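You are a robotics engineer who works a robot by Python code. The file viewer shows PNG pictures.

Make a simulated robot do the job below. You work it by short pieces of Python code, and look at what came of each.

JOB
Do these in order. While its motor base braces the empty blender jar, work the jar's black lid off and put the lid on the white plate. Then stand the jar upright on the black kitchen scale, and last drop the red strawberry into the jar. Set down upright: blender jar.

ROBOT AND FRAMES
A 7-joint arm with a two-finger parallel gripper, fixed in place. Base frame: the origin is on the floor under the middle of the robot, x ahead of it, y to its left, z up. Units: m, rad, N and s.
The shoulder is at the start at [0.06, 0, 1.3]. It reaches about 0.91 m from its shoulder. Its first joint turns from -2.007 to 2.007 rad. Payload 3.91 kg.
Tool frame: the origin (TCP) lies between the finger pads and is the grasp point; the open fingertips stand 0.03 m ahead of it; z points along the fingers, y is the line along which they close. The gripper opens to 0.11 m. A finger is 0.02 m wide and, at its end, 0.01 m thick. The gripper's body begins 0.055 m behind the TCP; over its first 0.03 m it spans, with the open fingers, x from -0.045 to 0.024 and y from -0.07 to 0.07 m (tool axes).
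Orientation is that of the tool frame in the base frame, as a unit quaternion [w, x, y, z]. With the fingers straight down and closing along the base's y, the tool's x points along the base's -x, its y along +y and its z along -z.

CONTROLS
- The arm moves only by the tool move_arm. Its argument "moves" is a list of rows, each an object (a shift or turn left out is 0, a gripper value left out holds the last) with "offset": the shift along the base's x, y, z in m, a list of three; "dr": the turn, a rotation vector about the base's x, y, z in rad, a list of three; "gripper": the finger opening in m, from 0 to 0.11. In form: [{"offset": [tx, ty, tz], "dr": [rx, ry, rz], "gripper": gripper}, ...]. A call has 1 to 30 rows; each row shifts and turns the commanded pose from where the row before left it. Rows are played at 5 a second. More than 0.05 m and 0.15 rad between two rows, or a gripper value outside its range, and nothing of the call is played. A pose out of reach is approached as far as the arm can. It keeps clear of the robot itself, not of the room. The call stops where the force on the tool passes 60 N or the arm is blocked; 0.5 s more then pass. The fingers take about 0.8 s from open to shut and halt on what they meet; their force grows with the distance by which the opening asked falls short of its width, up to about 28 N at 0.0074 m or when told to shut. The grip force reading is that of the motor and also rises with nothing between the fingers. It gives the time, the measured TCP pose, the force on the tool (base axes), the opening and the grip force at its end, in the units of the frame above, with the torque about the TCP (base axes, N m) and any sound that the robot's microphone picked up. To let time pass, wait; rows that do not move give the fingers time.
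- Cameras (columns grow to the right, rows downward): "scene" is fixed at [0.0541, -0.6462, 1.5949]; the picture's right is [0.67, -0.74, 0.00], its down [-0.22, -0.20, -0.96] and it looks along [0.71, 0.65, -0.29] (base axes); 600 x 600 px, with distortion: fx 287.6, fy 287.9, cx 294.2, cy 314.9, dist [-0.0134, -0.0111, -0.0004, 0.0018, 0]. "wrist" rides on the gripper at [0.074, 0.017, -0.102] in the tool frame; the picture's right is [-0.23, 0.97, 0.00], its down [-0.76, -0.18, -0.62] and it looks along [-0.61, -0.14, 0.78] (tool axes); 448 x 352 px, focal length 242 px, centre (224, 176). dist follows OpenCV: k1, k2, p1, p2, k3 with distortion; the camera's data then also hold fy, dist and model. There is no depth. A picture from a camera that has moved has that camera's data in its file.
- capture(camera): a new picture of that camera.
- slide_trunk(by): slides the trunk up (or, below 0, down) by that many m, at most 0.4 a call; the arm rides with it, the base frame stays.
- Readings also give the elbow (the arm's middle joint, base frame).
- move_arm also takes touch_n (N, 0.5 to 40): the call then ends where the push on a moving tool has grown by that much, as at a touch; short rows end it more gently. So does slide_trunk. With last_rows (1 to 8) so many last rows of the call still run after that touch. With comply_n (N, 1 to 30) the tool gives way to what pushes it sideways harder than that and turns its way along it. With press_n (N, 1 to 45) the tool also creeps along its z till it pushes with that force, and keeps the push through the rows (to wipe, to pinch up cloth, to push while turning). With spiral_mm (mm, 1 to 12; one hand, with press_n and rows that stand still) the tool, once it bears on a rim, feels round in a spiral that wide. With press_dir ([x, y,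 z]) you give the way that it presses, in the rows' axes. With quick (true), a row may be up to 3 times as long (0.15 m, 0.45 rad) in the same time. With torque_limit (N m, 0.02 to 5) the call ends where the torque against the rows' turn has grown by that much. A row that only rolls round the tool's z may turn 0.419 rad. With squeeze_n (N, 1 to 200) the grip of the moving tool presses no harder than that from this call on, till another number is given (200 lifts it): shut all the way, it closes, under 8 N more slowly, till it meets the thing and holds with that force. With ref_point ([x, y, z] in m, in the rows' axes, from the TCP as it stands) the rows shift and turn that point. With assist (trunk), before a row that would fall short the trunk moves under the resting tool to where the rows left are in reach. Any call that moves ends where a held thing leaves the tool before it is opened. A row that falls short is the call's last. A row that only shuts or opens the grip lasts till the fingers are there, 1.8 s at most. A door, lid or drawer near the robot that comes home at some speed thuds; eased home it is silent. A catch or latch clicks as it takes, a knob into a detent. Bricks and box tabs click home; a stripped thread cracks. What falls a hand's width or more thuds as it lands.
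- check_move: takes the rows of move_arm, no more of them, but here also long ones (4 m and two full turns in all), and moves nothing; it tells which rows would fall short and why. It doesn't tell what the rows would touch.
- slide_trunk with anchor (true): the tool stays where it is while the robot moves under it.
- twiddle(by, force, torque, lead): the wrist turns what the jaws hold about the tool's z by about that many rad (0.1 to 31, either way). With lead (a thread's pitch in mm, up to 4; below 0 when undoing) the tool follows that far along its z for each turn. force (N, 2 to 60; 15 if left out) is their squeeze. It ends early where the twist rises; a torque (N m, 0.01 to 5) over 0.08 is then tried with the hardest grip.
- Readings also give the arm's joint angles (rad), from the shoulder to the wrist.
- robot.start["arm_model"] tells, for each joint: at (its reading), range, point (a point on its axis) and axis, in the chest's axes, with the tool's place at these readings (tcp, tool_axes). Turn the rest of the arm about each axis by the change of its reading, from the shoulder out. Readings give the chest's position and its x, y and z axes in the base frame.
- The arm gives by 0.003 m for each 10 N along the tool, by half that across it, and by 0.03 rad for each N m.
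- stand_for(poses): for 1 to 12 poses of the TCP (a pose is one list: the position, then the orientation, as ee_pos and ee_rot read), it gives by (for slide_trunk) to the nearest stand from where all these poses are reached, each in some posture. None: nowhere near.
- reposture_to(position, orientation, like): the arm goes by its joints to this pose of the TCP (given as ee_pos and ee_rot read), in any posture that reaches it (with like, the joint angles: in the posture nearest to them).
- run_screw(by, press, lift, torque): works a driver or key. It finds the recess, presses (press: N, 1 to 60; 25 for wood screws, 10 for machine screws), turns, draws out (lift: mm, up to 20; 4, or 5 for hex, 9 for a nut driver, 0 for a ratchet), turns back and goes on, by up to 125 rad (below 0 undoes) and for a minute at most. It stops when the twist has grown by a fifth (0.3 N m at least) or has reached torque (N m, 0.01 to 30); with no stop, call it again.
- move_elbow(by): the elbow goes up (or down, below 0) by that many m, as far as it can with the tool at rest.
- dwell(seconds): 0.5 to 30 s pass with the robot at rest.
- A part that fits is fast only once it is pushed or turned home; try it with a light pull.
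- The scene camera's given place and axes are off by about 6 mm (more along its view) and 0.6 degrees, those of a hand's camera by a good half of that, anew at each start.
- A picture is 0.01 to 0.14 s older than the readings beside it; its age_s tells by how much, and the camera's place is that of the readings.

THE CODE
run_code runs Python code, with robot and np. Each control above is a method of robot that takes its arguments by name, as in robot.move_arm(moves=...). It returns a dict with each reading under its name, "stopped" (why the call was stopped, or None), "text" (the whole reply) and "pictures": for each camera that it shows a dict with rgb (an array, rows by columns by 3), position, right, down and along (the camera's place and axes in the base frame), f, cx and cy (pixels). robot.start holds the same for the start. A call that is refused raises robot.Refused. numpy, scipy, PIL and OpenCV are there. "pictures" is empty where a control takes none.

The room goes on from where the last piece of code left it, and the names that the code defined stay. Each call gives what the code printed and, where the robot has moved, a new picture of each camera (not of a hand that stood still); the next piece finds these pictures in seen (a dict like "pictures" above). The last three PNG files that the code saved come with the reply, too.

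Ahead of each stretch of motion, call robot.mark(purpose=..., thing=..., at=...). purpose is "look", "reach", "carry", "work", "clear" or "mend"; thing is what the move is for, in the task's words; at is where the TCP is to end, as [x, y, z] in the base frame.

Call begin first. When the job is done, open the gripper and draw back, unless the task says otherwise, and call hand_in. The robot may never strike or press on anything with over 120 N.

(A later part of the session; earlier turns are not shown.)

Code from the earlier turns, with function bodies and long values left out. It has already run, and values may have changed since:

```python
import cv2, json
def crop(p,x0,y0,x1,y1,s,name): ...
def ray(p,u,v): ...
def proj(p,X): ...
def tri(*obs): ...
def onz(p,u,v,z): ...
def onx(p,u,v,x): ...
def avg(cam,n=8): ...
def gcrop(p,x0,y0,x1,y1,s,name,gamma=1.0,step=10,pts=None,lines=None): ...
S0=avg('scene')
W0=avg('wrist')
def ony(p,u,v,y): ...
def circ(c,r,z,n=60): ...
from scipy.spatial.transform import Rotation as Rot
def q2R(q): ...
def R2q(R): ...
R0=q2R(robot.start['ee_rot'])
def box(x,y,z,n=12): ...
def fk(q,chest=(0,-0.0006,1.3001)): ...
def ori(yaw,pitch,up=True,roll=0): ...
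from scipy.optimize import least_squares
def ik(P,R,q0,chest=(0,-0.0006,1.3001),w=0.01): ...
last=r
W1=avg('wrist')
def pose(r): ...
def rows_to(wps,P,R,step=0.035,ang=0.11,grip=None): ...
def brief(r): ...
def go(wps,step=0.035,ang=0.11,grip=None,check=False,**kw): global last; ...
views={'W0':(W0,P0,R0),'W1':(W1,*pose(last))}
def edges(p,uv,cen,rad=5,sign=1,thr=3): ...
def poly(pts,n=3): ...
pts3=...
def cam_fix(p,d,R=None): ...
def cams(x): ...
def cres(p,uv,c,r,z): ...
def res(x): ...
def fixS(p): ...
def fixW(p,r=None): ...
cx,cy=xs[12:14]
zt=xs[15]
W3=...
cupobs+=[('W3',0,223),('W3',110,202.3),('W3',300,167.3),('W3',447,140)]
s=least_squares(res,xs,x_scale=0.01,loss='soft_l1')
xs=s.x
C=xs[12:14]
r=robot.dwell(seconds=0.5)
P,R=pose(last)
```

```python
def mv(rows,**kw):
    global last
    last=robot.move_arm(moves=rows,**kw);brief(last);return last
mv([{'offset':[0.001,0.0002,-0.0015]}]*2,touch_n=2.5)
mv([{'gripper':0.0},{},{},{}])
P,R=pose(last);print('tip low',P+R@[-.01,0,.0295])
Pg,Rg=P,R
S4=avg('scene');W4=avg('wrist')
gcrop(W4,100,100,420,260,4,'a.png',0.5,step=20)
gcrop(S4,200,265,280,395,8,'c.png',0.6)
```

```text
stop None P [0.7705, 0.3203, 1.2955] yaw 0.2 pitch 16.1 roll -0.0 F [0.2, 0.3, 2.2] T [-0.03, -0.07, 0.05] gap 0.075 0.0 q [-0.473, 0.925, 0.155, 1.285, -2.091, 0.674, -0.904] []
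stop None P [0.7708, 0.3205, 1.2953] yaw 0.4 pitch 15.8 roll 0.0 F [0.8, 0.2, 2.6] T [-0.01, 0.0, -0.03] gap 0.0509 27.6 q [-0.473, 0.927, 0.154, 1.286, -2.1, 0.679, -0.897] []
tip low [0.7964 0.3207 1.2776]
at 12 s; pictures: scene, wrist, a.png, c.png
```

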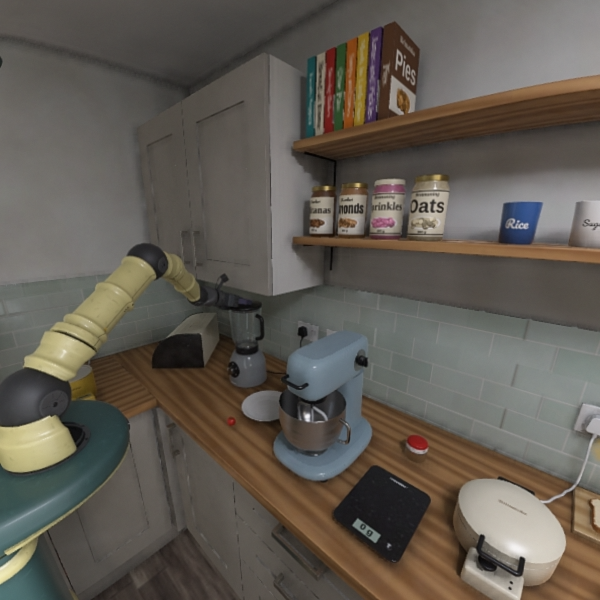

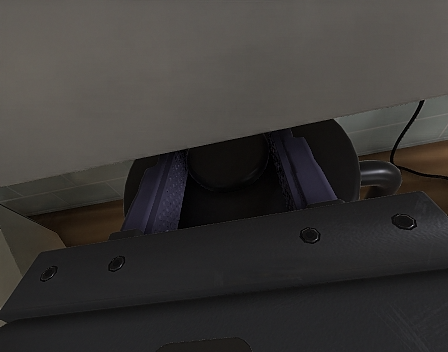

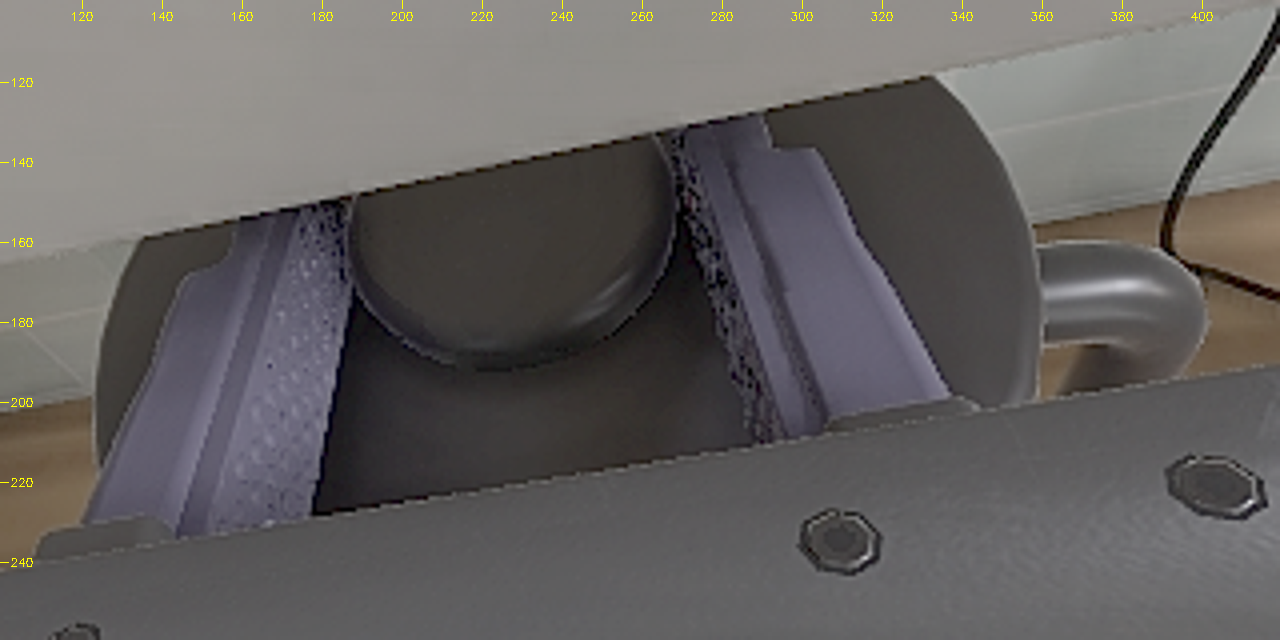

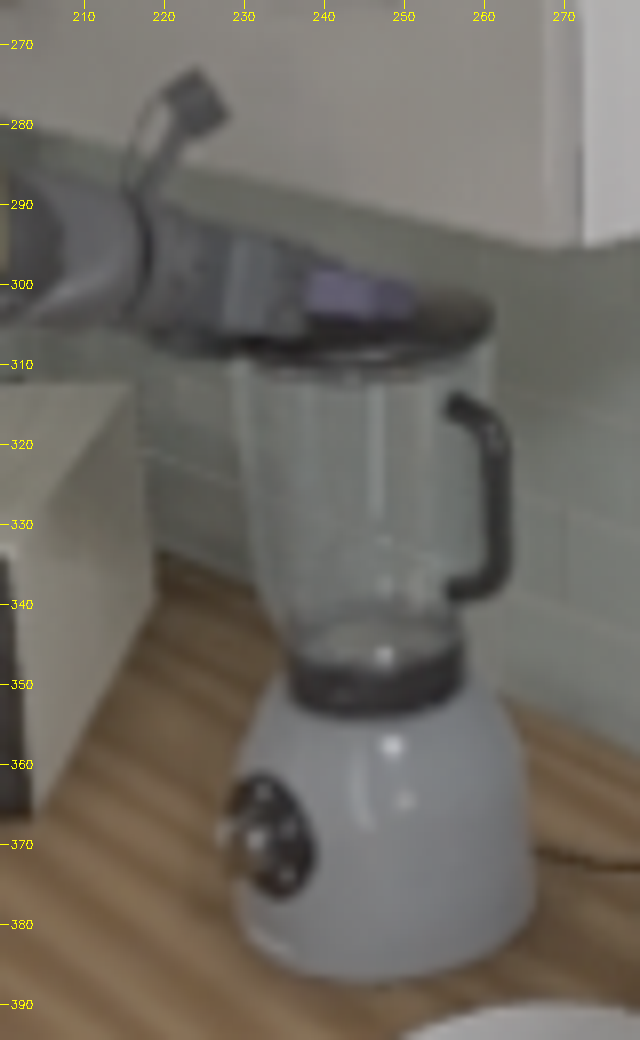

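```python
robot.mark(purpose='work',thing="the jar's black lid",at=[0.771,0.321,1.325])
mv([{'offset':[0,0,0.002]}]*3+[{},{}],touch_n=18)
S5=avg('scene');W5=avg('wrist')
gcrop(W5,100,100,420,260,4,'a.png',0.5,step=20)
gcrop(S5,200,265,280,395,8,'c.png',0.6)
def shift(A,B,x0,y0,x1,y1):
    a=A['rgb'].astype(np.float32).mean(2);b=B['rgb'].astype(np.float32).mean(2)
    w=np.array([[1,0,x0],[0,1,y0]],np.float32)
    try:
        cc,w=cv2.findTransformECC(a[y0:y1,x0:x1].copy(),b,w,cv2.MOTION_TRANSLATION,(3,100,1e-5),None,1)
        return (w[:,2]-(x0,y0)).round(2),round(cc,3)
    except Exception as e: return None
def jarshift(S): print('handle',shift(S0,S,252,326,268,343),'collar',shift(S0,S,232,343,260,357),'dial',shift(S0,S,224,358,242,380))
jarshift(S4);jarshift(S5)
```

```text
stop None P [0.7721, 0.3206, 1.2992] yaw 0.4 pitch 16.1 roll -0.1 F [0.3, 0.2, -0.8] T [0.02, 0.02, 0.01] gap 0.0509 27.7 q [-0.475, 0.92, 0.154, 1.281, -2.082, 0.67, -0.913] []
handle (array([-0.05,  0.01]), 0.999) collar (array([-0.02,  0.01]), 0.999) dial (array([-0.01,  0.  ]), 0.999)
handle (array([0.01, 0.02]), 0.999) collar (array([-0.  ,  0.02]), 0.999) dial (array([-0.02,  0.  ]), 0.999)
at 13 s; pictures: scene, wrist, a.png, c.png
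```

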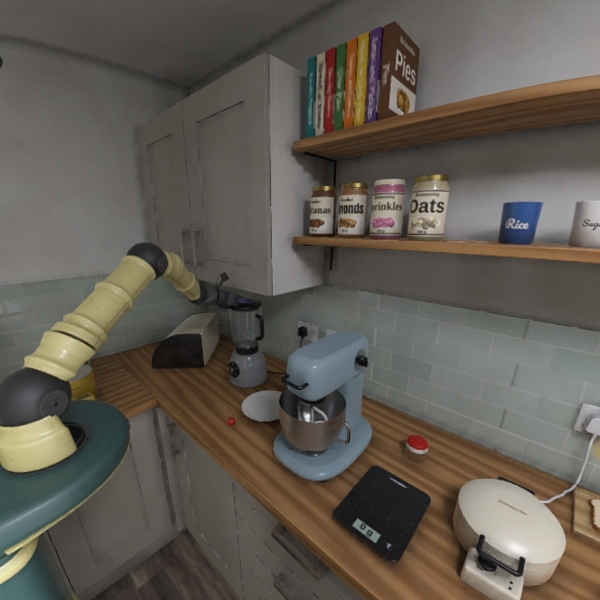

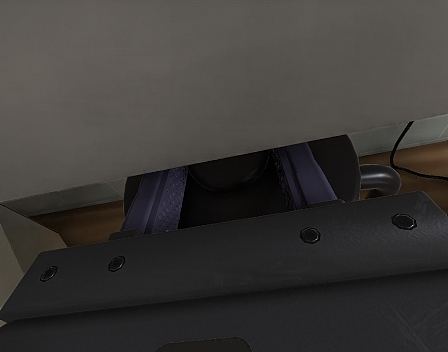

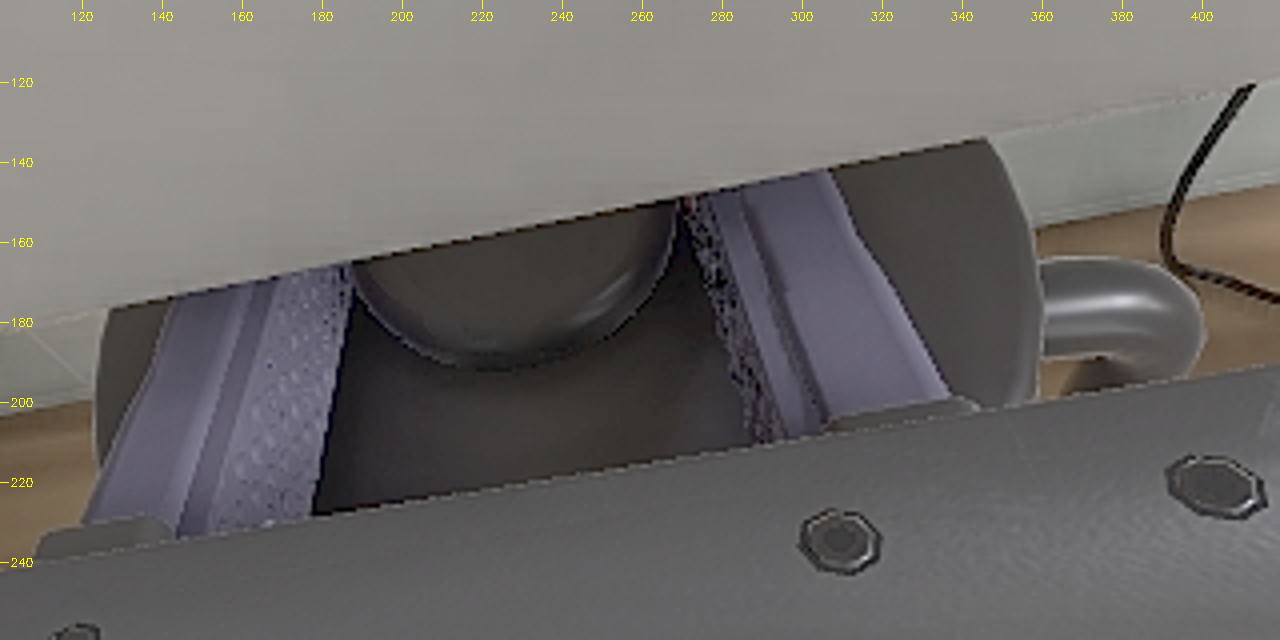

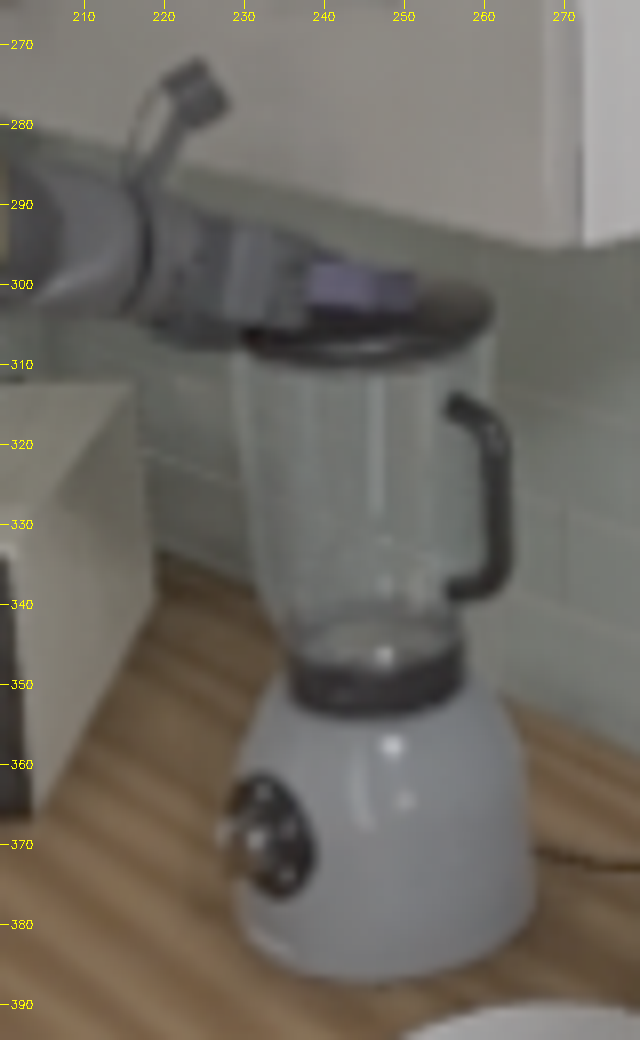

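```python
mv([{'offset':[-0.0006,0,0.005]}]*5,touch_n=6)
P,R=pose(last);print('body',P+R@[.024,0,-.055])
S5=avg('scene');W5=avg('wrist');jarshift(S5)
gcrop(S5,200,265,280,345,12,'c.png',0.6)
# plate rim fit
cW0=cam_fix(W0,xs[6:12],R0);cW1=cam_fix(W1,xs[6:12],views['W1'][2]);cS=fixS(S0)
e0=edges(W0,poly([(320,143.5),(306,140),(298,127),(302,110),(315,97),(333,91.5),(348,97),(354.5,108),(353.5,118)]),np.array([327.,118]),3,-1)
e1=edges(W1,poly([(287.5,208),(293,196),(308,185),(328,181),(345,184)]),np.array([328.,215]),3,-1)
eS=edges(S0,poly([(276,390.3),(262,390.3),(248,396),(241.5,406),(247,417),(262,421),(274,420)]),np.array([266.,405]),3,-1)
f=lambda x:np.concatenate([cres(c,e,x[:2],x[2],x[3]) for c,e in[(cW0,e0),(cW1,e1),(cS,eS)]])
sp=least_squares(f,[.70,.095,.095,.925],x_scale=.01,loss='soft_l1');print('plate',sp.x,sp.fun.std())
print('berry',tri((cS,231.3,421),(cW0,335,74)))
gcrop(S0,220,380,290,435,14,'a.png',0.8,pts=proj(cS,circ(sp.x[:2],*sp.x[2:])))
gcrop(W0,290,60,365,150,11,'b.png',0.8,pts=proj(cW0,circ(sp.x[:2],*sp.x[2:])))
```

```text
stop None P [0.7677, 0.3203, 1.3236] yaw 0.4 pitch 16.0 roll -0.1 F [0.4, -0.4, -0.9] T [0.04, 0.01, 0.02] gap 0.0509 28.0 q [-0.478, 0.878, 0.15, 1.283, -2.028, 0.654, -0.97] []
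body [0.7215 0.3199 1.3618]
handle (array([0.02, 0.  ]), 0.999) collar (array([-0.  ,  0.01]), 0.999) dial (array([-0.02,  0.01]), 0.999)
plate [0.7001 0.0912 0.1004 0.9293] 0.2695252576986266
berry (array([0.5498, 0.1192, 0.9209]), [0.0006, 0.0006])
at 15 s; pictures: scene, wrist, c.png, a.png, b.png
```

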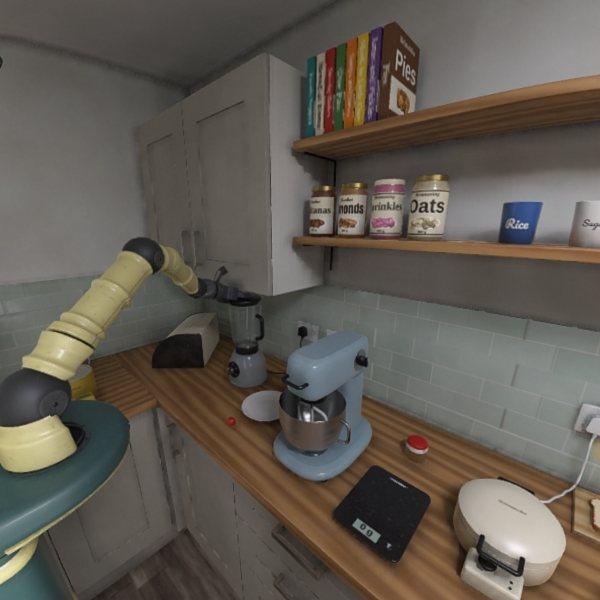

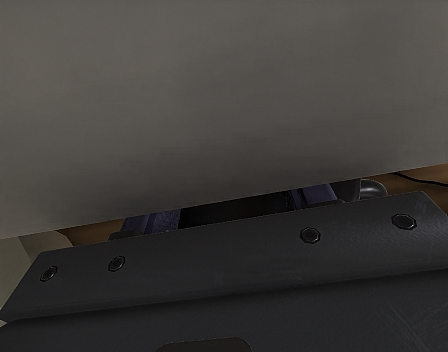

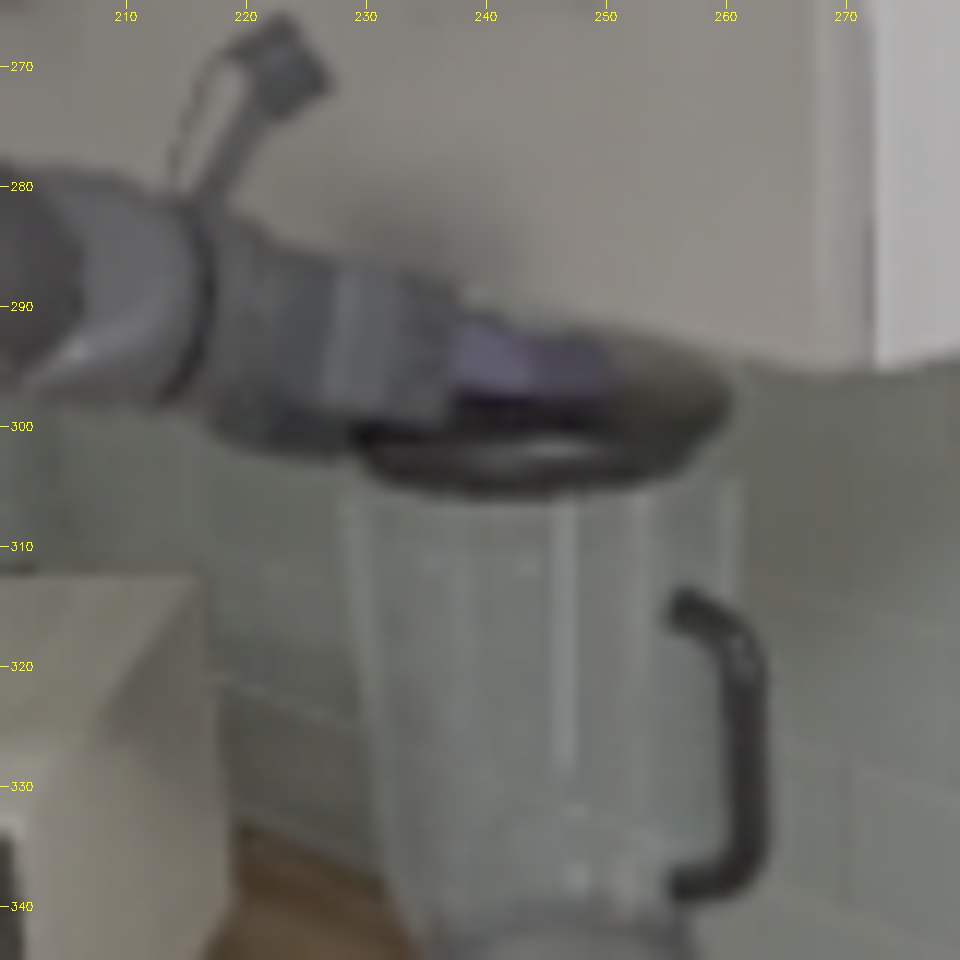

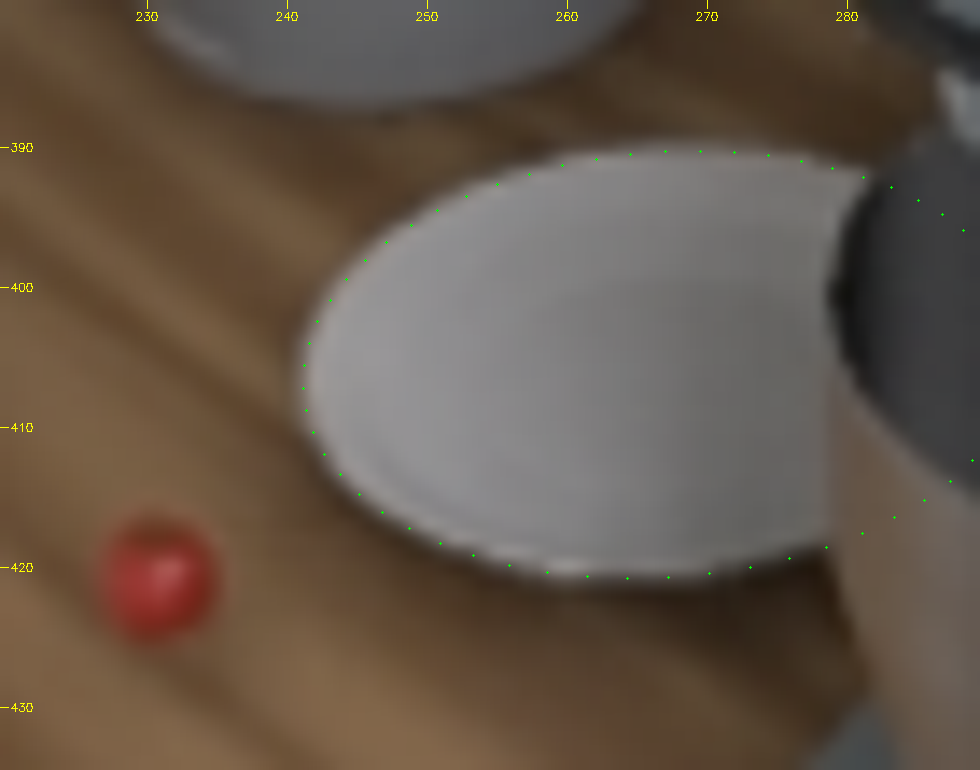

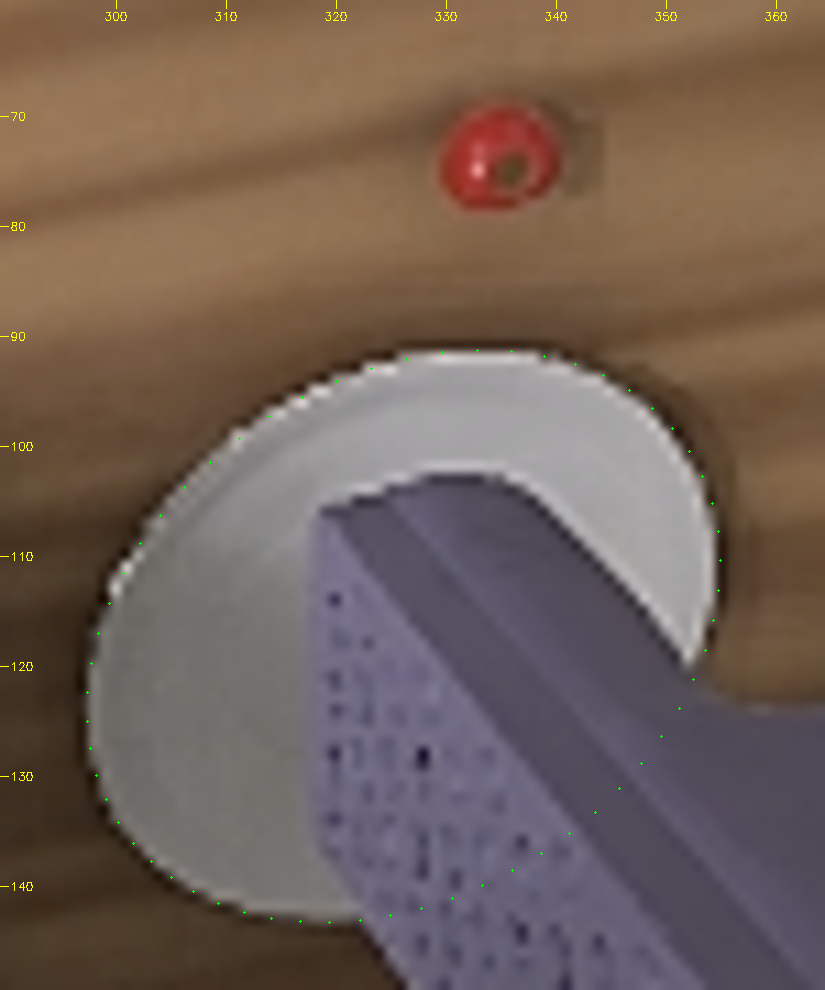

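```python
from scipy.interpolate import PchipInterpolator
def smooth(wps,P,R,step=0.04,ang=0.12,ramp=3):
    Ps=np.array([P]+[w[0] for w in wps],float);Rs=[R]
    for w in wps: Rs.append(Rs[-1] if w[1] is None else w[1])
    rv=np.array([Rot.from_matrix(r@R.T).as_rotvec() for r in Rs])
    Y=np.c_[Ps,rv]
    cost=lambda Y:np.r_[0,np.cumsum(np.maximum(np.linalg.norm(np.diff(Y[:,:3],axis=0),axis=1)/step,np.linalg.norm(np.diff(Y[:,3:],axis=0),axis=1)/ang)+1e-9)]
    t=cost(Y);D=PchipInterpolator(t,Y)(np.linspace(0,t[-1],600));s=cost(D)
    n=1
    while True:
        i=np.arange(n);w=np.minimum(1,np.minimum(i+1,n-i)/ramp)
        if w.sum()>=s[-1]:break
        n+=1
    u=np.r_[0,np.cumsum(w)]/w.sum()*s[-1]
    Z=np.stack([np.interp(u,s,D[:,k]) for k in range(6)],1)
    rows=[{'offset':(b[:3]-a[:3]).tolist(),'dr':(Rot.from_rotvec(b[3:])*Rot.from_rotvec(a[3:]).inv()).as_rotvec().tolist()} for a,b in zip(Z[:-1],Z[1:])]
    return rows,Z
lid_t=Rg.T@(np.array([0.791,0.3212,1.253])-Pg)
Rp=ori(-25,18.5)
Pp=np.array([0.7001,0.0912,0.915])-Rp@lid_t;print(Pp)
P,R=pose(last)
rows,Z=smooth([([0.70,0.29,1.33],ori(-3,16)),([0.635,0.19,1.30],ori(-15,16.5)),([0.65,0.125,1.15],ori(-22,17.5)),(Pp+[0,0,0.035],Rp)],P,R)
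for z in Z:
    Rz=Rot.from_rotvec(z[3:]).as_matrix()@R;c=z[:3]+Rz@lid_t
    print(z[:3],'lid',c,'d jar %.3f d handle %.3f'%(np.hypot(*(c[:2]-C)),np.hypot(c[0]-.79,c[1]-.21)),'body x %.3f'%max((z[:3]+Rz@[.024,sy*.07,-.055])[0] for sy in(1,-1)))
print(len(rows),robot.check_move(moves=rows+[{'offset':[0,0,-0.04]}])['text'])
```

```text
[0.6833 0.0984 0.9582]
[0.7677 0.3203 1.3236] lid [0.7878 0.3211 1.2812] d jar 0.003 d handle 0.111 body x 0.722
[0.7557 0.317  1.3257] lid [0.7758 0.3177 1.2834] d jar 0.016 d handle 0.109 body x 0.709
[0.7321 0.3085 1.3286] lid [0.7522 0.3087 1.2863] d jar 0.041 d handle 0.106 body x 0.687
[0.6994 0.2895 1.33  ] lid [0.7195 0.289  1.2876] d jar 0.078 d handle 0.106 body x 0.657
[0.6732 0.2626 1.3263] lid [0.6932 0.2609 1.2839] d jar 0.115 d handle 0.109 body x 0.635
[0.652  0.2322 1.3184] lid [0.6717 0.2293 1.2759] d jar 0.151 d handle 0.120 body x 0.619
[0.6367 0.2    1.3058] lid [0.6561 0.1959 1.2633] d jar 0.184 d handle 0.135 body x 0.609
[0.6359 0.1726 1.2807] lid [0.6549 0.1674 1.2381] d jar 0.205 d handle 0.142 body x 0.613
[0.6389 0.1554 1.2471] lid [0.6574 0.1497 1.2045] d jar 0.217 d handle 0.146 body x 0.618
[0.6425 0.1424 1.2117] lid [0.6608 0.1363 1.169 ] d jar 0.226 d handle 0.149 body x 0.624
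[0.6467 0.1316 1.1756] lid [0.6647 0.1252 1.1328] d jar 0.233 d handle 0.151 body x 0.630
[0.6515 0.1224 1.1392] lid [0.6693 0.1157 1.0963] d jar 0.239 d handle 0.153 body x 0.636
[0.6578 0.114  1.1027] lid [0.6752 0.1071 1.0598] d jar 0.243 d handle 0.154 body x 0.644
[0.6653 0.1068 1.0663] lid [0.6825 0.0998 1.0233] d jar 0.247 d handle 0.154 body x 0.653
[0.674  0.1015 1.0298] lid [0.6909 0.0943 0.9867] d jar 0.248 d handle 0.152 body x 0.662
[0.6801 0.0991 1.0054] lid [0.697  0.0919 0.9622] d jar 0.248 d handle 0.150 body x 0.669
[0.6833 0.0984 0.9932] lid [0.7001 0.0912 0.95  ] d jar 0.247 d handle 0.149 body x 0.673
16 every row is in reach
at 15 s; pictures: scene, wrist
```

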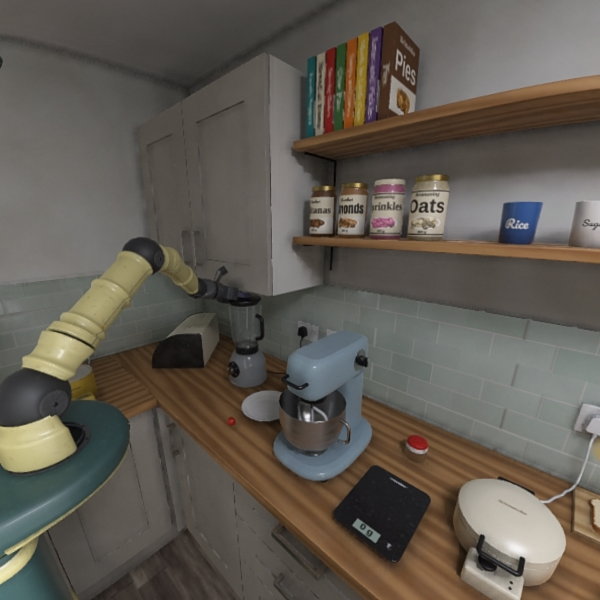

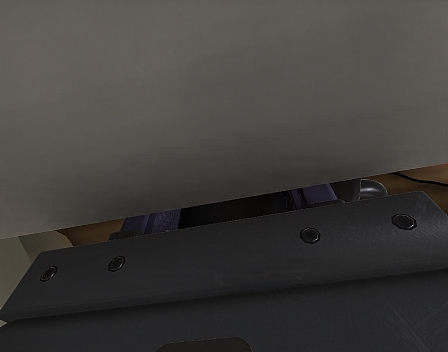

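```python
robot.mark(purpose='carry',thing="the jar's black lid",at=Pp.tolist())
mv(rows);print(last['elbow'],last['chest position'])
S6=avg('scene');W6=avg('wrist');jarshift(S6);views['W6']=(W6,*pose(last))
P,R=pose(last);print(P+R@lid_t)
gcrop(W6,0,0,448,260,3,'a.png',0.6,step=20,pts=proj(fixW(W6),circ(sp.x[:2],*sp.x[2:])))
gcrop(S6,170,340,300,440,8,'c.png',0.6)
```

```text
stop None P [0.6836, 0.0966, 0.9949] yaw -24.9 pitch 18.5 roll -0.2 F [0.2, 0.0, -0.6] T [0.0, 0.05, 0.05] gap 0.0509 28.1 q [-0.339, 1.323, 0.059, 1.627, -2.292, 1.161, -0.19] []
[0.4239, 0.1279, 1.357] [0.0007, -0.0006, 1.2983]
handle (array([0.02, 0.06]), 0.999) collar (array([-0.02, -0.01]), 0.996) dial (array([-0.09, -0.19]), 0.79)
[0.7005 0.0895 0.9517]
at 18 s; pictures: scene, wrist, a.png, c.png
```

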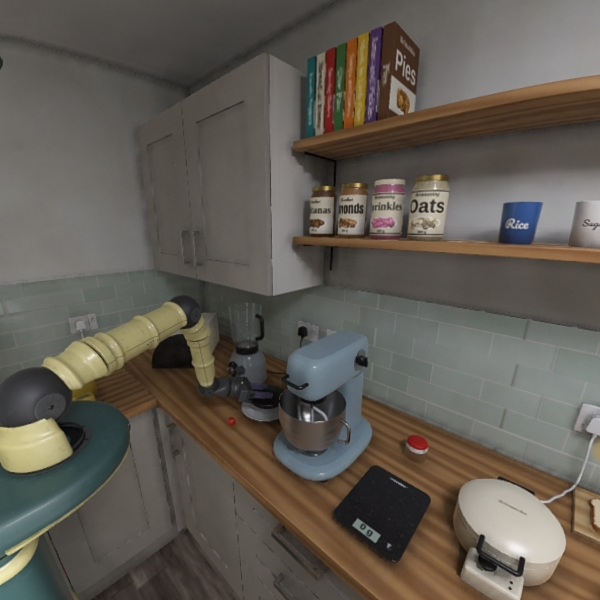

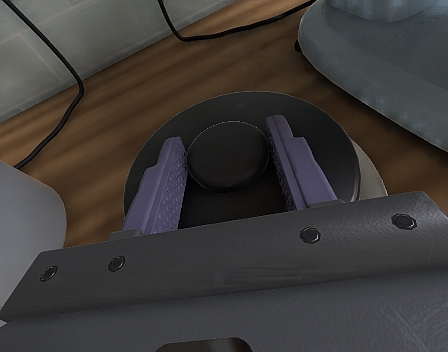

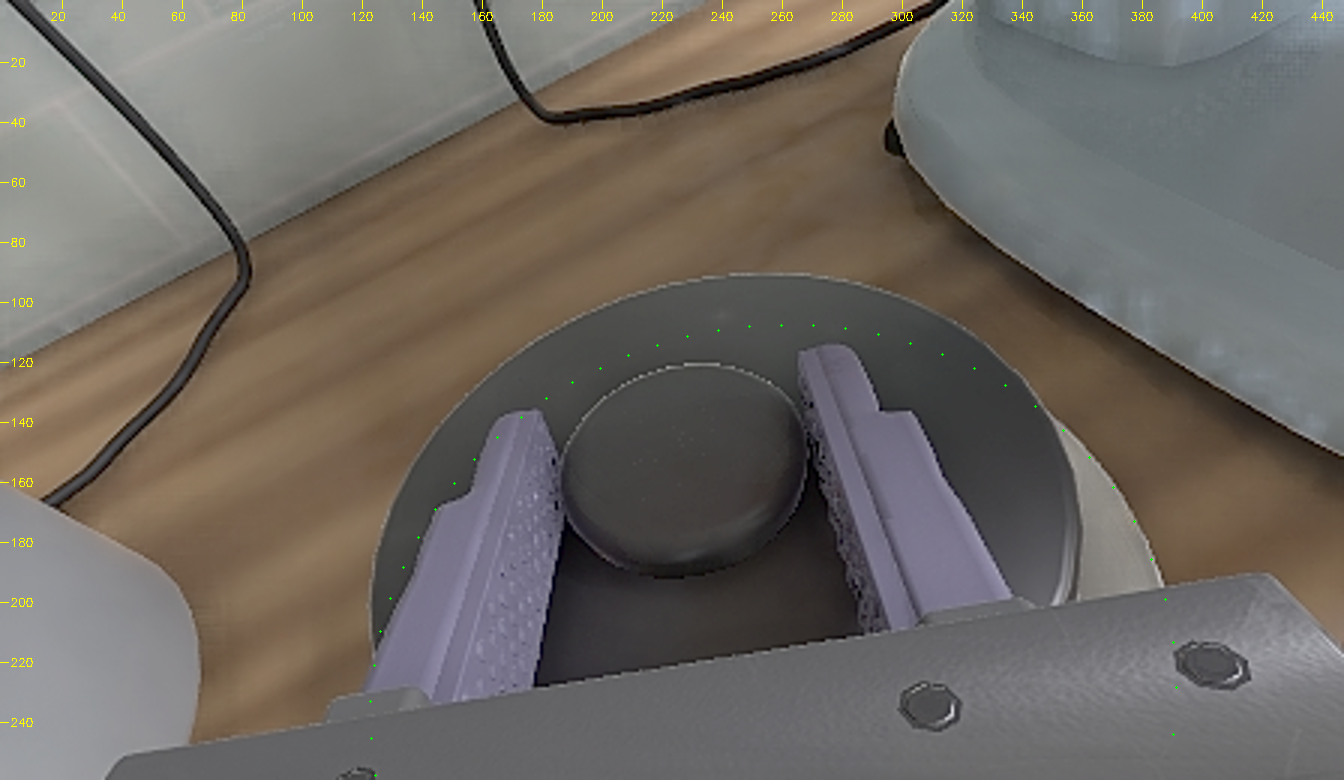

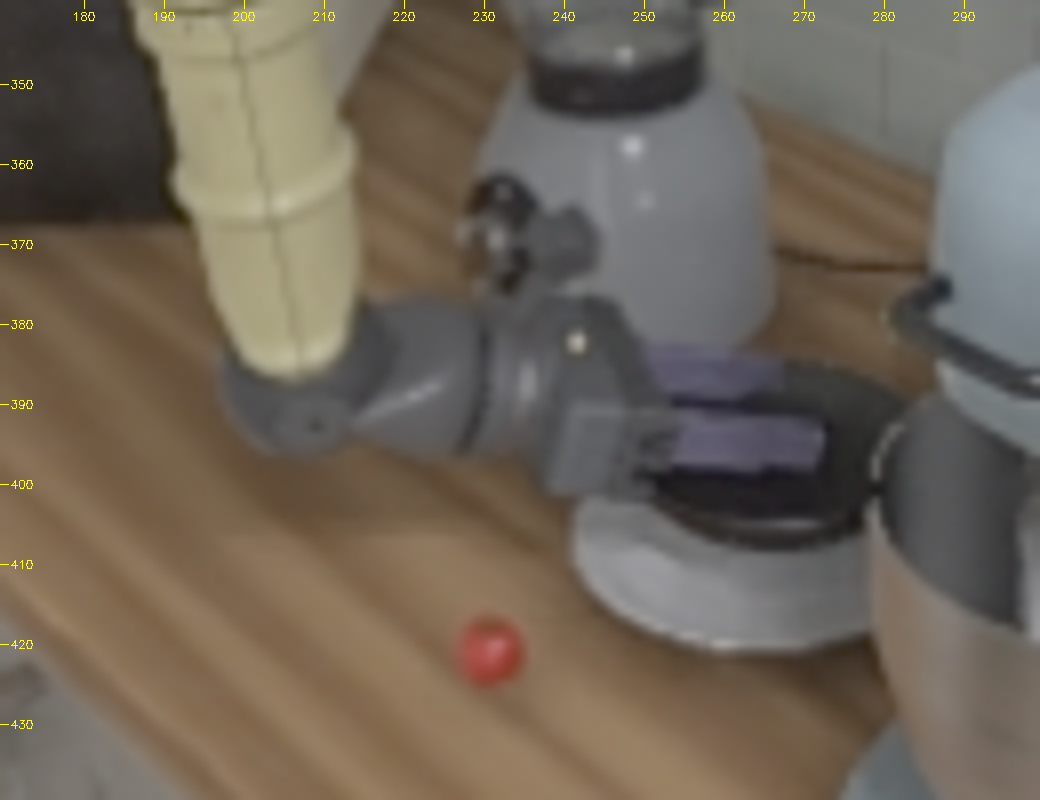

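```python
mv([{'offset':[0,0.0003,-0.005]}]*4+[{'offset':[0,0,-0.003]}]*9,touch_n=2.0)
print(last['text'])
P,R=pose(last);print('lid bottom',P+R@lid_t,'bump',P+R@[-.045,0,-.07])
S7=avg('scene');W7=avg('wrist')
gcrop(W7,0,0,448,260,3,'a.png',0.6,step=20,pts=proj(fixW(W7),circ(sp.x[:2],*sp.x[2:])))
gcrop(S7,170,340,300,440,8,'c.png',0.6,pts=proj(fixS(S7),circ(sp.x[:2],*sp.x[2:])))
```

```text
stop stopped in row 10: the force on the tool changed by as much as was asked; the commanded pose now lies on the row's line, as far along as the tool got P [0.6838, 0.0991, 0.9621] yaw -24.8 pitch 18.4 roll -0.1 F [-0.7, -0.3, -1.4] T [0.03, 0.01, 0.01] gap 0.0509 27.8 q [-0.349, 1.405, 0.051, 1.555, -2.292, 1.161, -0.176] []
clock: 21.0
ee_pos: [0.6838, 0.0991, 0.9621]
ee_rot: [0.125, 0.792, -0.175, 0.571]
ft_force: [-0.7, -0.3, -1.4]
torque: [0.03, 0.01, 0.01]
finger_gap: 0.0509
grasp_force: 27.8
joint angles: [-0.349, 1.405, 0.051, 1.555, -2.292, 1.161, -0.176]
elbow: [0.4253, 0.1337, 1.3262]
joints allow a turn about the tool's z of: [3.84, -3.491]
trunk travel left (down, up): [-0.885, 0.105]
chest position: [0.0004, -0.0005, 1.2983]
chest axes: [[1.0, -0.0001, -0.0001], [0.0001, 1.0, -0.0001], [0.0001, 0.0001, 1.0]]
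stopped in row 10: the force on the tool changed by as much as was asked; the commanded pose now lies on the row's line, as far along as the tool got
lid bottom [0.7007 0.092  0.9189] bump [0.6106 0.133  0.9416]
at 21 s; pictures: scene, wrist, a.png, c.png
```

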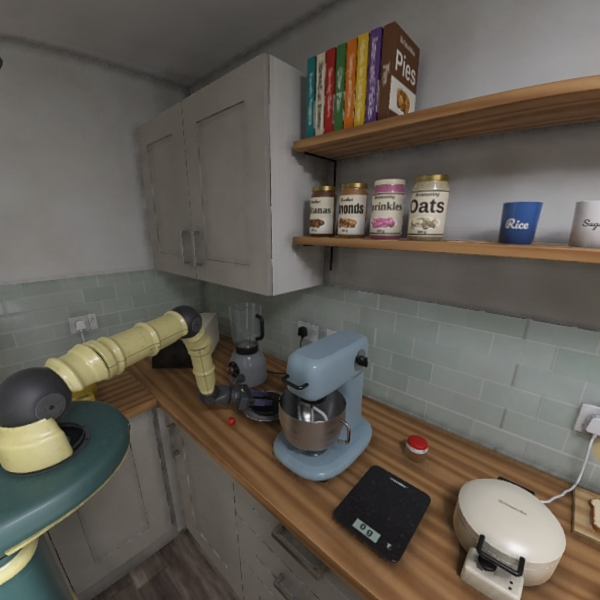

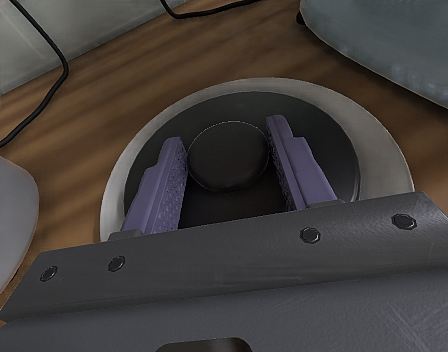

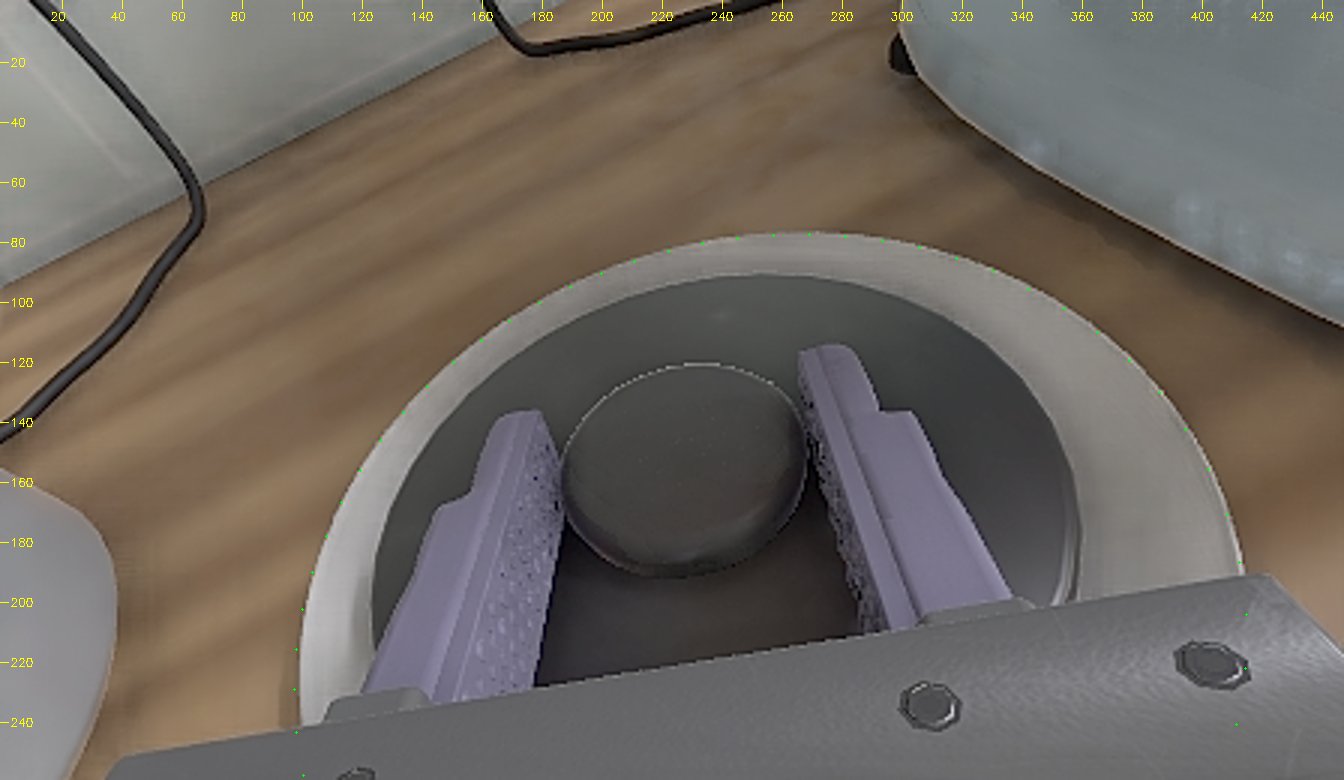

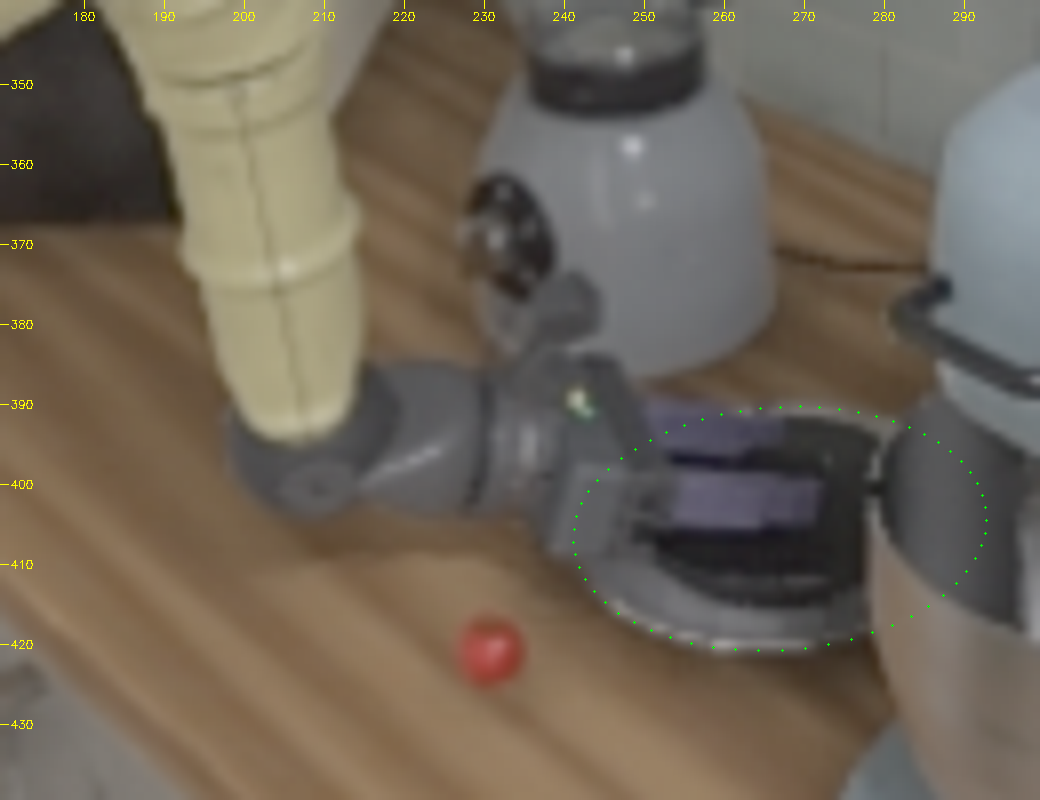

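```python
P,R=pose(last)
rv=Rot.from_matrix(ori(-24.8,16.2)@R.T).as_rotvec()
mv([{'offset':[0,0,-0.0015],'dr':(rv/3).tolist()}]*3+[{'offset':[0,0,-0.0015]}]*4,touch_n=3.0)
P,R=pose(last);print('lid bottom',P+R@lid_t,'bump',P+R@[-.045,0,-.07])
```

```text
stop stopped in row 3: the force on the tool changed by as much as was asked; the commanded pose now lies on the row's line, as far along as the tool got P [0.6845, 0.1002, 0.9614] yaw -25.5 pitch 17.2 roll 0.0 F [0.0, 0.3, -0.3] T [-0.04, -0.04, -0.02] gap 0.0509 27.6 q [-0.358, 1.419, 0.045, 1.541, -2.279, 1.18, -0.176] []
lid bottom [0.7021 0.0924 0.9186] bump [0.6121 0.1346 0.9391]
at 22 s; pictures: scene, wrist
```

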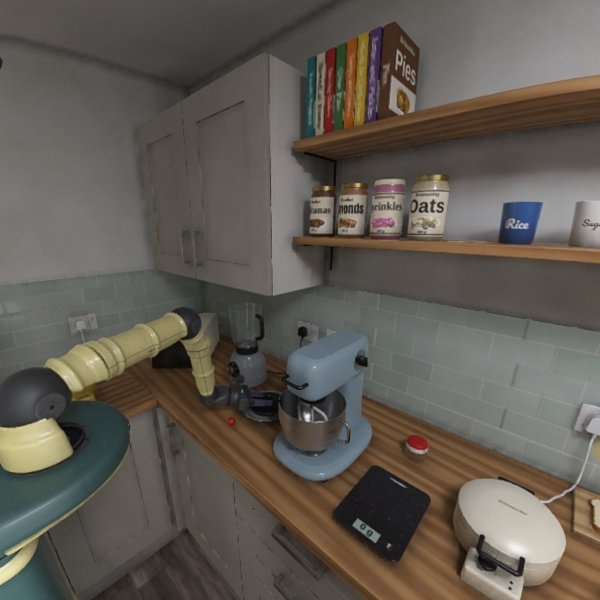

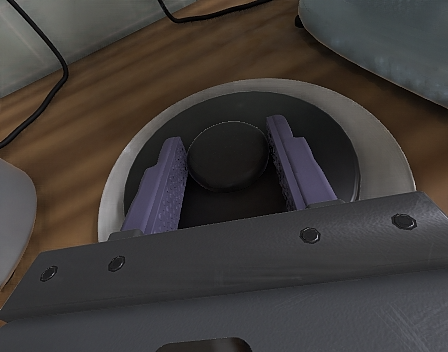

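```python
P,R=pose(last)
robot.mark(purpose='clear',thing="the jar's black lid",at=(P+[-0.005,0.003,0.05]).tolist())
mv([{'gripper':0.075}])
Wr=avg('wrist',2)
P,R=pose(last)
rows,Z=smooth([(P+[-0.005,0.003,0.05],ori(-24,18)),([0.665,0.185,1.17],ori(15,20))],P,R)
print(len(rows),robot.check_move(moves=rows)['text'])
q=np.array(last['joint angles'])
for z in Z:
    q,e=ik(z[:3],Rot.from_rotvec(z[3:]).as_matrix()@R,q);print(z[:3],q,round(e,4))
```

```text
stop None P [0.6848, 0.1003, 0.9613] yaw -25.5 pitch 17.1 roll 0.1 F [-0.4, 0.0, -0.1] T [0.0, 0.01, -0.04] gap 0.075 0.0 q [-0.358, 1.419, 0.045, 1.539, -2.279, 1.18, -0.176] []
10 would fall short: row 9, 10 (row 9: joint 5 at its end (1 is at the shoulder); short by 0.005 m and 0.052 rad; another posture of the arm reaches the last pose; with assist the robot looks for a place from which the rows are in reach)
[0.6848 0.1003 0.9613] [-0.3595  1.4231  0.0457  1.5306 -2.2721  1.1791 -0.1833] 0.0
[0.6835 0.1006 0.9738] [-0.3584  1.3887  0.0474  1.5664 -2.2738  1.1768 -0.1823] 0.0
[0.681  0.1021 0.9988] [-0.3564  1.3202  0.05    1.6357 -2.2847  1.1689 -0.1808] 0.0
[0.6774 0.107  1.0361] [-0.3549  1.2191  0.051   1.7327 -2.3202  1.1507 -0.1835] 0.0
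[0.6739 0.1169 1.0724] [-0.3501  1.1191  0.0518  1.8262 -2.4008  1.1232 -0.1816] 0.0
[0.671  0.1304 1.1036] [-0.3375  1.0314  0.056   1.9032 -2.5192  1.0893 -0.1752] 0.0
[0.6688 0.144  1.1265] [-0.3182  0.9671  0.064   1.9538 -2.6457  1.0553 -0.1662] 0.0
[0.6672 0.1577 1.1442] [-0.2926  0.918   0.0764  1.9857 -2.778   1.0198 -0.1542] 0.0
[0.666  0.1713 1.1585] [ 0.0791  0.9729  0.5531  2.0017 -2.8623  1.069  -0.5358] 0.0031
[0.6653 0.1804 1.1664] [ 0.4051  1.2437  1.0668  2.0019 -2.8623  1.1215 -1.0864] 0.0197
[0.665 0.185 1.17 ] [ 0.4855  1.3894  1.239   2.0008 -2.8623  1.1277 -1.3191] 0.0231
at 23 s; pictures: scene, wrist
```

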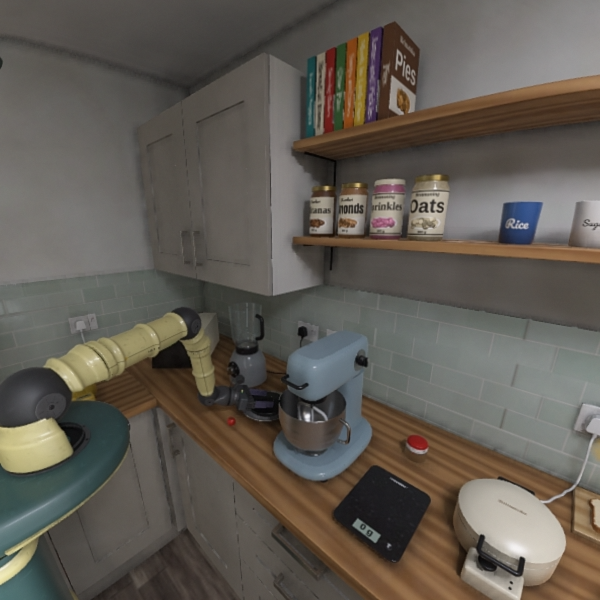

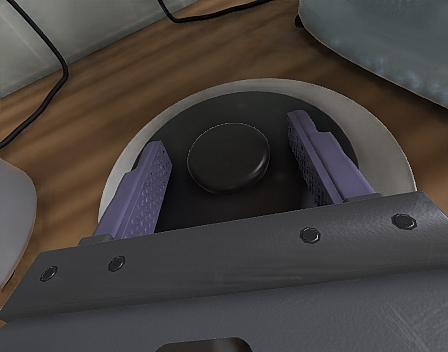

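```python
from scipy.optimize import linprog
def cap(yaw,p,mu=0.9,tors=0.003,rb=0.0088):
    R=ori(yaw,p);n=R[:,1];t1=np.array([0,0,1.]);t2=np.cross(n,t1);L=0.02/np.cos(np.radians(p))
    cols=[];side=[]
    for s in(1,-1):
        for h in(L/2,-L/2):
            c=s*rb*n+h*t1
            for a in np.linspace(0,2*np.pi,16,endpoint=False):
                for e in np.radians([-90,-45,0,45,90]):
                    f=-s*n+mu*np.cos(e)*(np.cos(a)*t1+np.sin(a)*t2);cols.append(np.r_[f,np.cross(c,f)+n*tors*np.sin(e)]);side.append(s)
    g=np.array([0,0,-1.]);A=np.c_[np.array(cols).T,np.r_[g,np.cross([0,.105,-.03],g)]]
    r=linprog(np.r_[np.zeros(len(cols)),-1],A_ub=[np.r_[np.ones(len(cols)),0]],b_ub=[56],A_eq=A,b_eq=np.zeros(6))
    return -r.fun
for p in (15,25,35,45): print(p,[round(cap(y,p),1) for y in (0,10,20,30,45,60,75,90)])
def jar_r(z): return np.interp(z,[1.065,1.09,1.125,1.264],[.05,.05,.061,.0715])
bodyp=np.vstack([box((-.024,.024),(-.062,.062),(-.105,-.055),25),box((-.045,0),(-.03,.03),(-.11,-.07)),[[.084,.03,-.097],[.084,.005,-.097],[.101,.03,-.119],[.101,.008,-.119]]])
for yaw in (10,20,30):
  for p in (25,35,42):
    for zb in (1.18,1.20):
        R=ori(yaw,p);T=np.array([.79,.211,zb])-R[:,2]*0.012;B=T+bodyp@R.T
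        m=B[:,2]<1.268
        print(yaw,p,zb,'jar clr %.3f'%(np.hypot(*(B[m,:2]-C).T)-jar_r(B[m,2])).min(),'cam',B[-2],'wrist',T-R[:,2]*.205)
```

```text
15 [9.0, 8.0, 6.8, 6.0, 5.4, 5.0, 4.9, 4.9]
25 [9.3, 8.3, 7.1, 6.3, 5.6, 5.3, 5.2, 5.2]
35 [9.9, 8.8, 7.6, 6.7, 6.0, 5.7, 5.7, 5.7]
45 [10.9, 9.7, 8.3, 7.5, 6.7, 6.5, 6.5, 6.6]
10 25 1.18 jar clr 0.016 cam [0.7203 0.1683 1.3269] wrist [0.5963 0.1768 1.2717]
10 25 1.2 jar clr 0.014 cam [0.7203 0.1683 1.3469] wrist [0.5963 0.1768 1.2917]
10 35 1.18 jar clr 0.007 cam [0.7466 0.1729 1.3379] wrist [0.6149 0.1801 1.3045]
10 35 1.2 jar clr 0.006 cam [0.7466 0.1729 1.3579] wrist [0.6149 0.1801 1.3245]
10 42 1.18 jar clr 0.001 cam [0.7659 0.1763 1.3427] wrist [0.6312 0.183  1.3252]
10 42 1.2 jar clr -0.000 cam [0.7659 0.1763 1.3627] wrist [0.6312 0.183  1.3452]
20 25 1.18 jar clr 0.029 cam [0.7288 0.1568 1.3269] wrist [0.6052 0.1437 1.2717]
20 25 1.2 jar clr 0.028 cam [0.7288 0.1568 1.3469] wrist [0.6052 0.1437 1.2917]
20 35 1.18 jar clr 0.020 cam [0.7539 0.1659 1.3379] wrist [0.623  0.1502 1.3045]
20 35 1.2 jar clr 0.019 cam [0.7539 0.1659 1.3579] wrist [0.623  0.1502 1.3245]
20 42 1.18 jar clr 0.013 cam [0.7723 0.1726 1.3427] wrist [0.6385 0.1558 1.3252]
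20 42 1.2 jar clr 0.012 cam [0.7723 0.1726 1.3627] wrist [0.6385 0.1558 1.3452]
30 25 1.18 jar clr 0.043 cam [0.7391 0.147  1.3269] wrist [0.6197 0.1127 1.2717]
30 25 1.2 jar clr 0.041 cam [0.7391 0.147  1.3469] wrist [0.6197 0.1127 1.2917]
30 35 1.18 jar clr 0.033 cam [0.7622 0.1603 1.3379] wrist [0.6361 0.1221 1.3045]
30 35 1.2 jar clr 0.031 cam [0.7622 0.1603 1.3579] wrist [0.6361 0.1221 1.3245]
30 42 1.18 jar clr 0.026 cam [0.7792 0.1701 1.3427] wrist [0.6503 0.1304 1.3252]
30 42 1.2 jar clr 0.024 cam [0.7792 0.1701 1.3627] wrist [0.6503 0.1304 1.3452]
at 23 s; pictures: none, as the robot has not moved
```

```python
Rh=ori(1,23);Ph=np.array([.79,.211,1.205])-Rh[:,2]*0.016
P,R=pose(last)
rows,Z=smooth([(P+[-0.005,0.003,0.05],ori(-24,18)),([0.675,0.165,1.15],ori(-10,21)),([0.70,0.209,1.235],Rh)],P,R)
rows[4]['gripper']=0.044
t=robot.check_move(moves=rows)['text'];print(len(rows),t)
if 'every row' in t:
    robot.mark(purpose='reach',thing='blender jar',at=Ph.tolist())
    mv(rows)
    S8=avg('scene');W8=avg('wrist');views['W8']=(W8,*pose(last))
    hp=np.array([[.79,.211,z] for z in np.linspace(1.155,1.225,8)]+[[.7886,.2452,1.2419],[.7899,.2519,1.1367]])
    gcrop(W8,40,0,340,240,4,'a.png',0.6,step=20,pts=proj(fixW(W8),hp))
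    gcrop(S8,190,280,300,440,6,'c.png',0.6)
```

```text
10 every row is in reach
stop None P [0.6986, 0.2087, 1.233] yaw 1.3 pitch 22.8 roll 0.1 F [-0.5, -0.5, -0.4] T [0.02, 0.02, -0.03] gap 0.044 0.1 q [-0.36, 0.757, 0.094, 1.817, -2.503, 0.705, -0.415] []
at 25 s; pictures: scene, wrist, a.png, c.png
```

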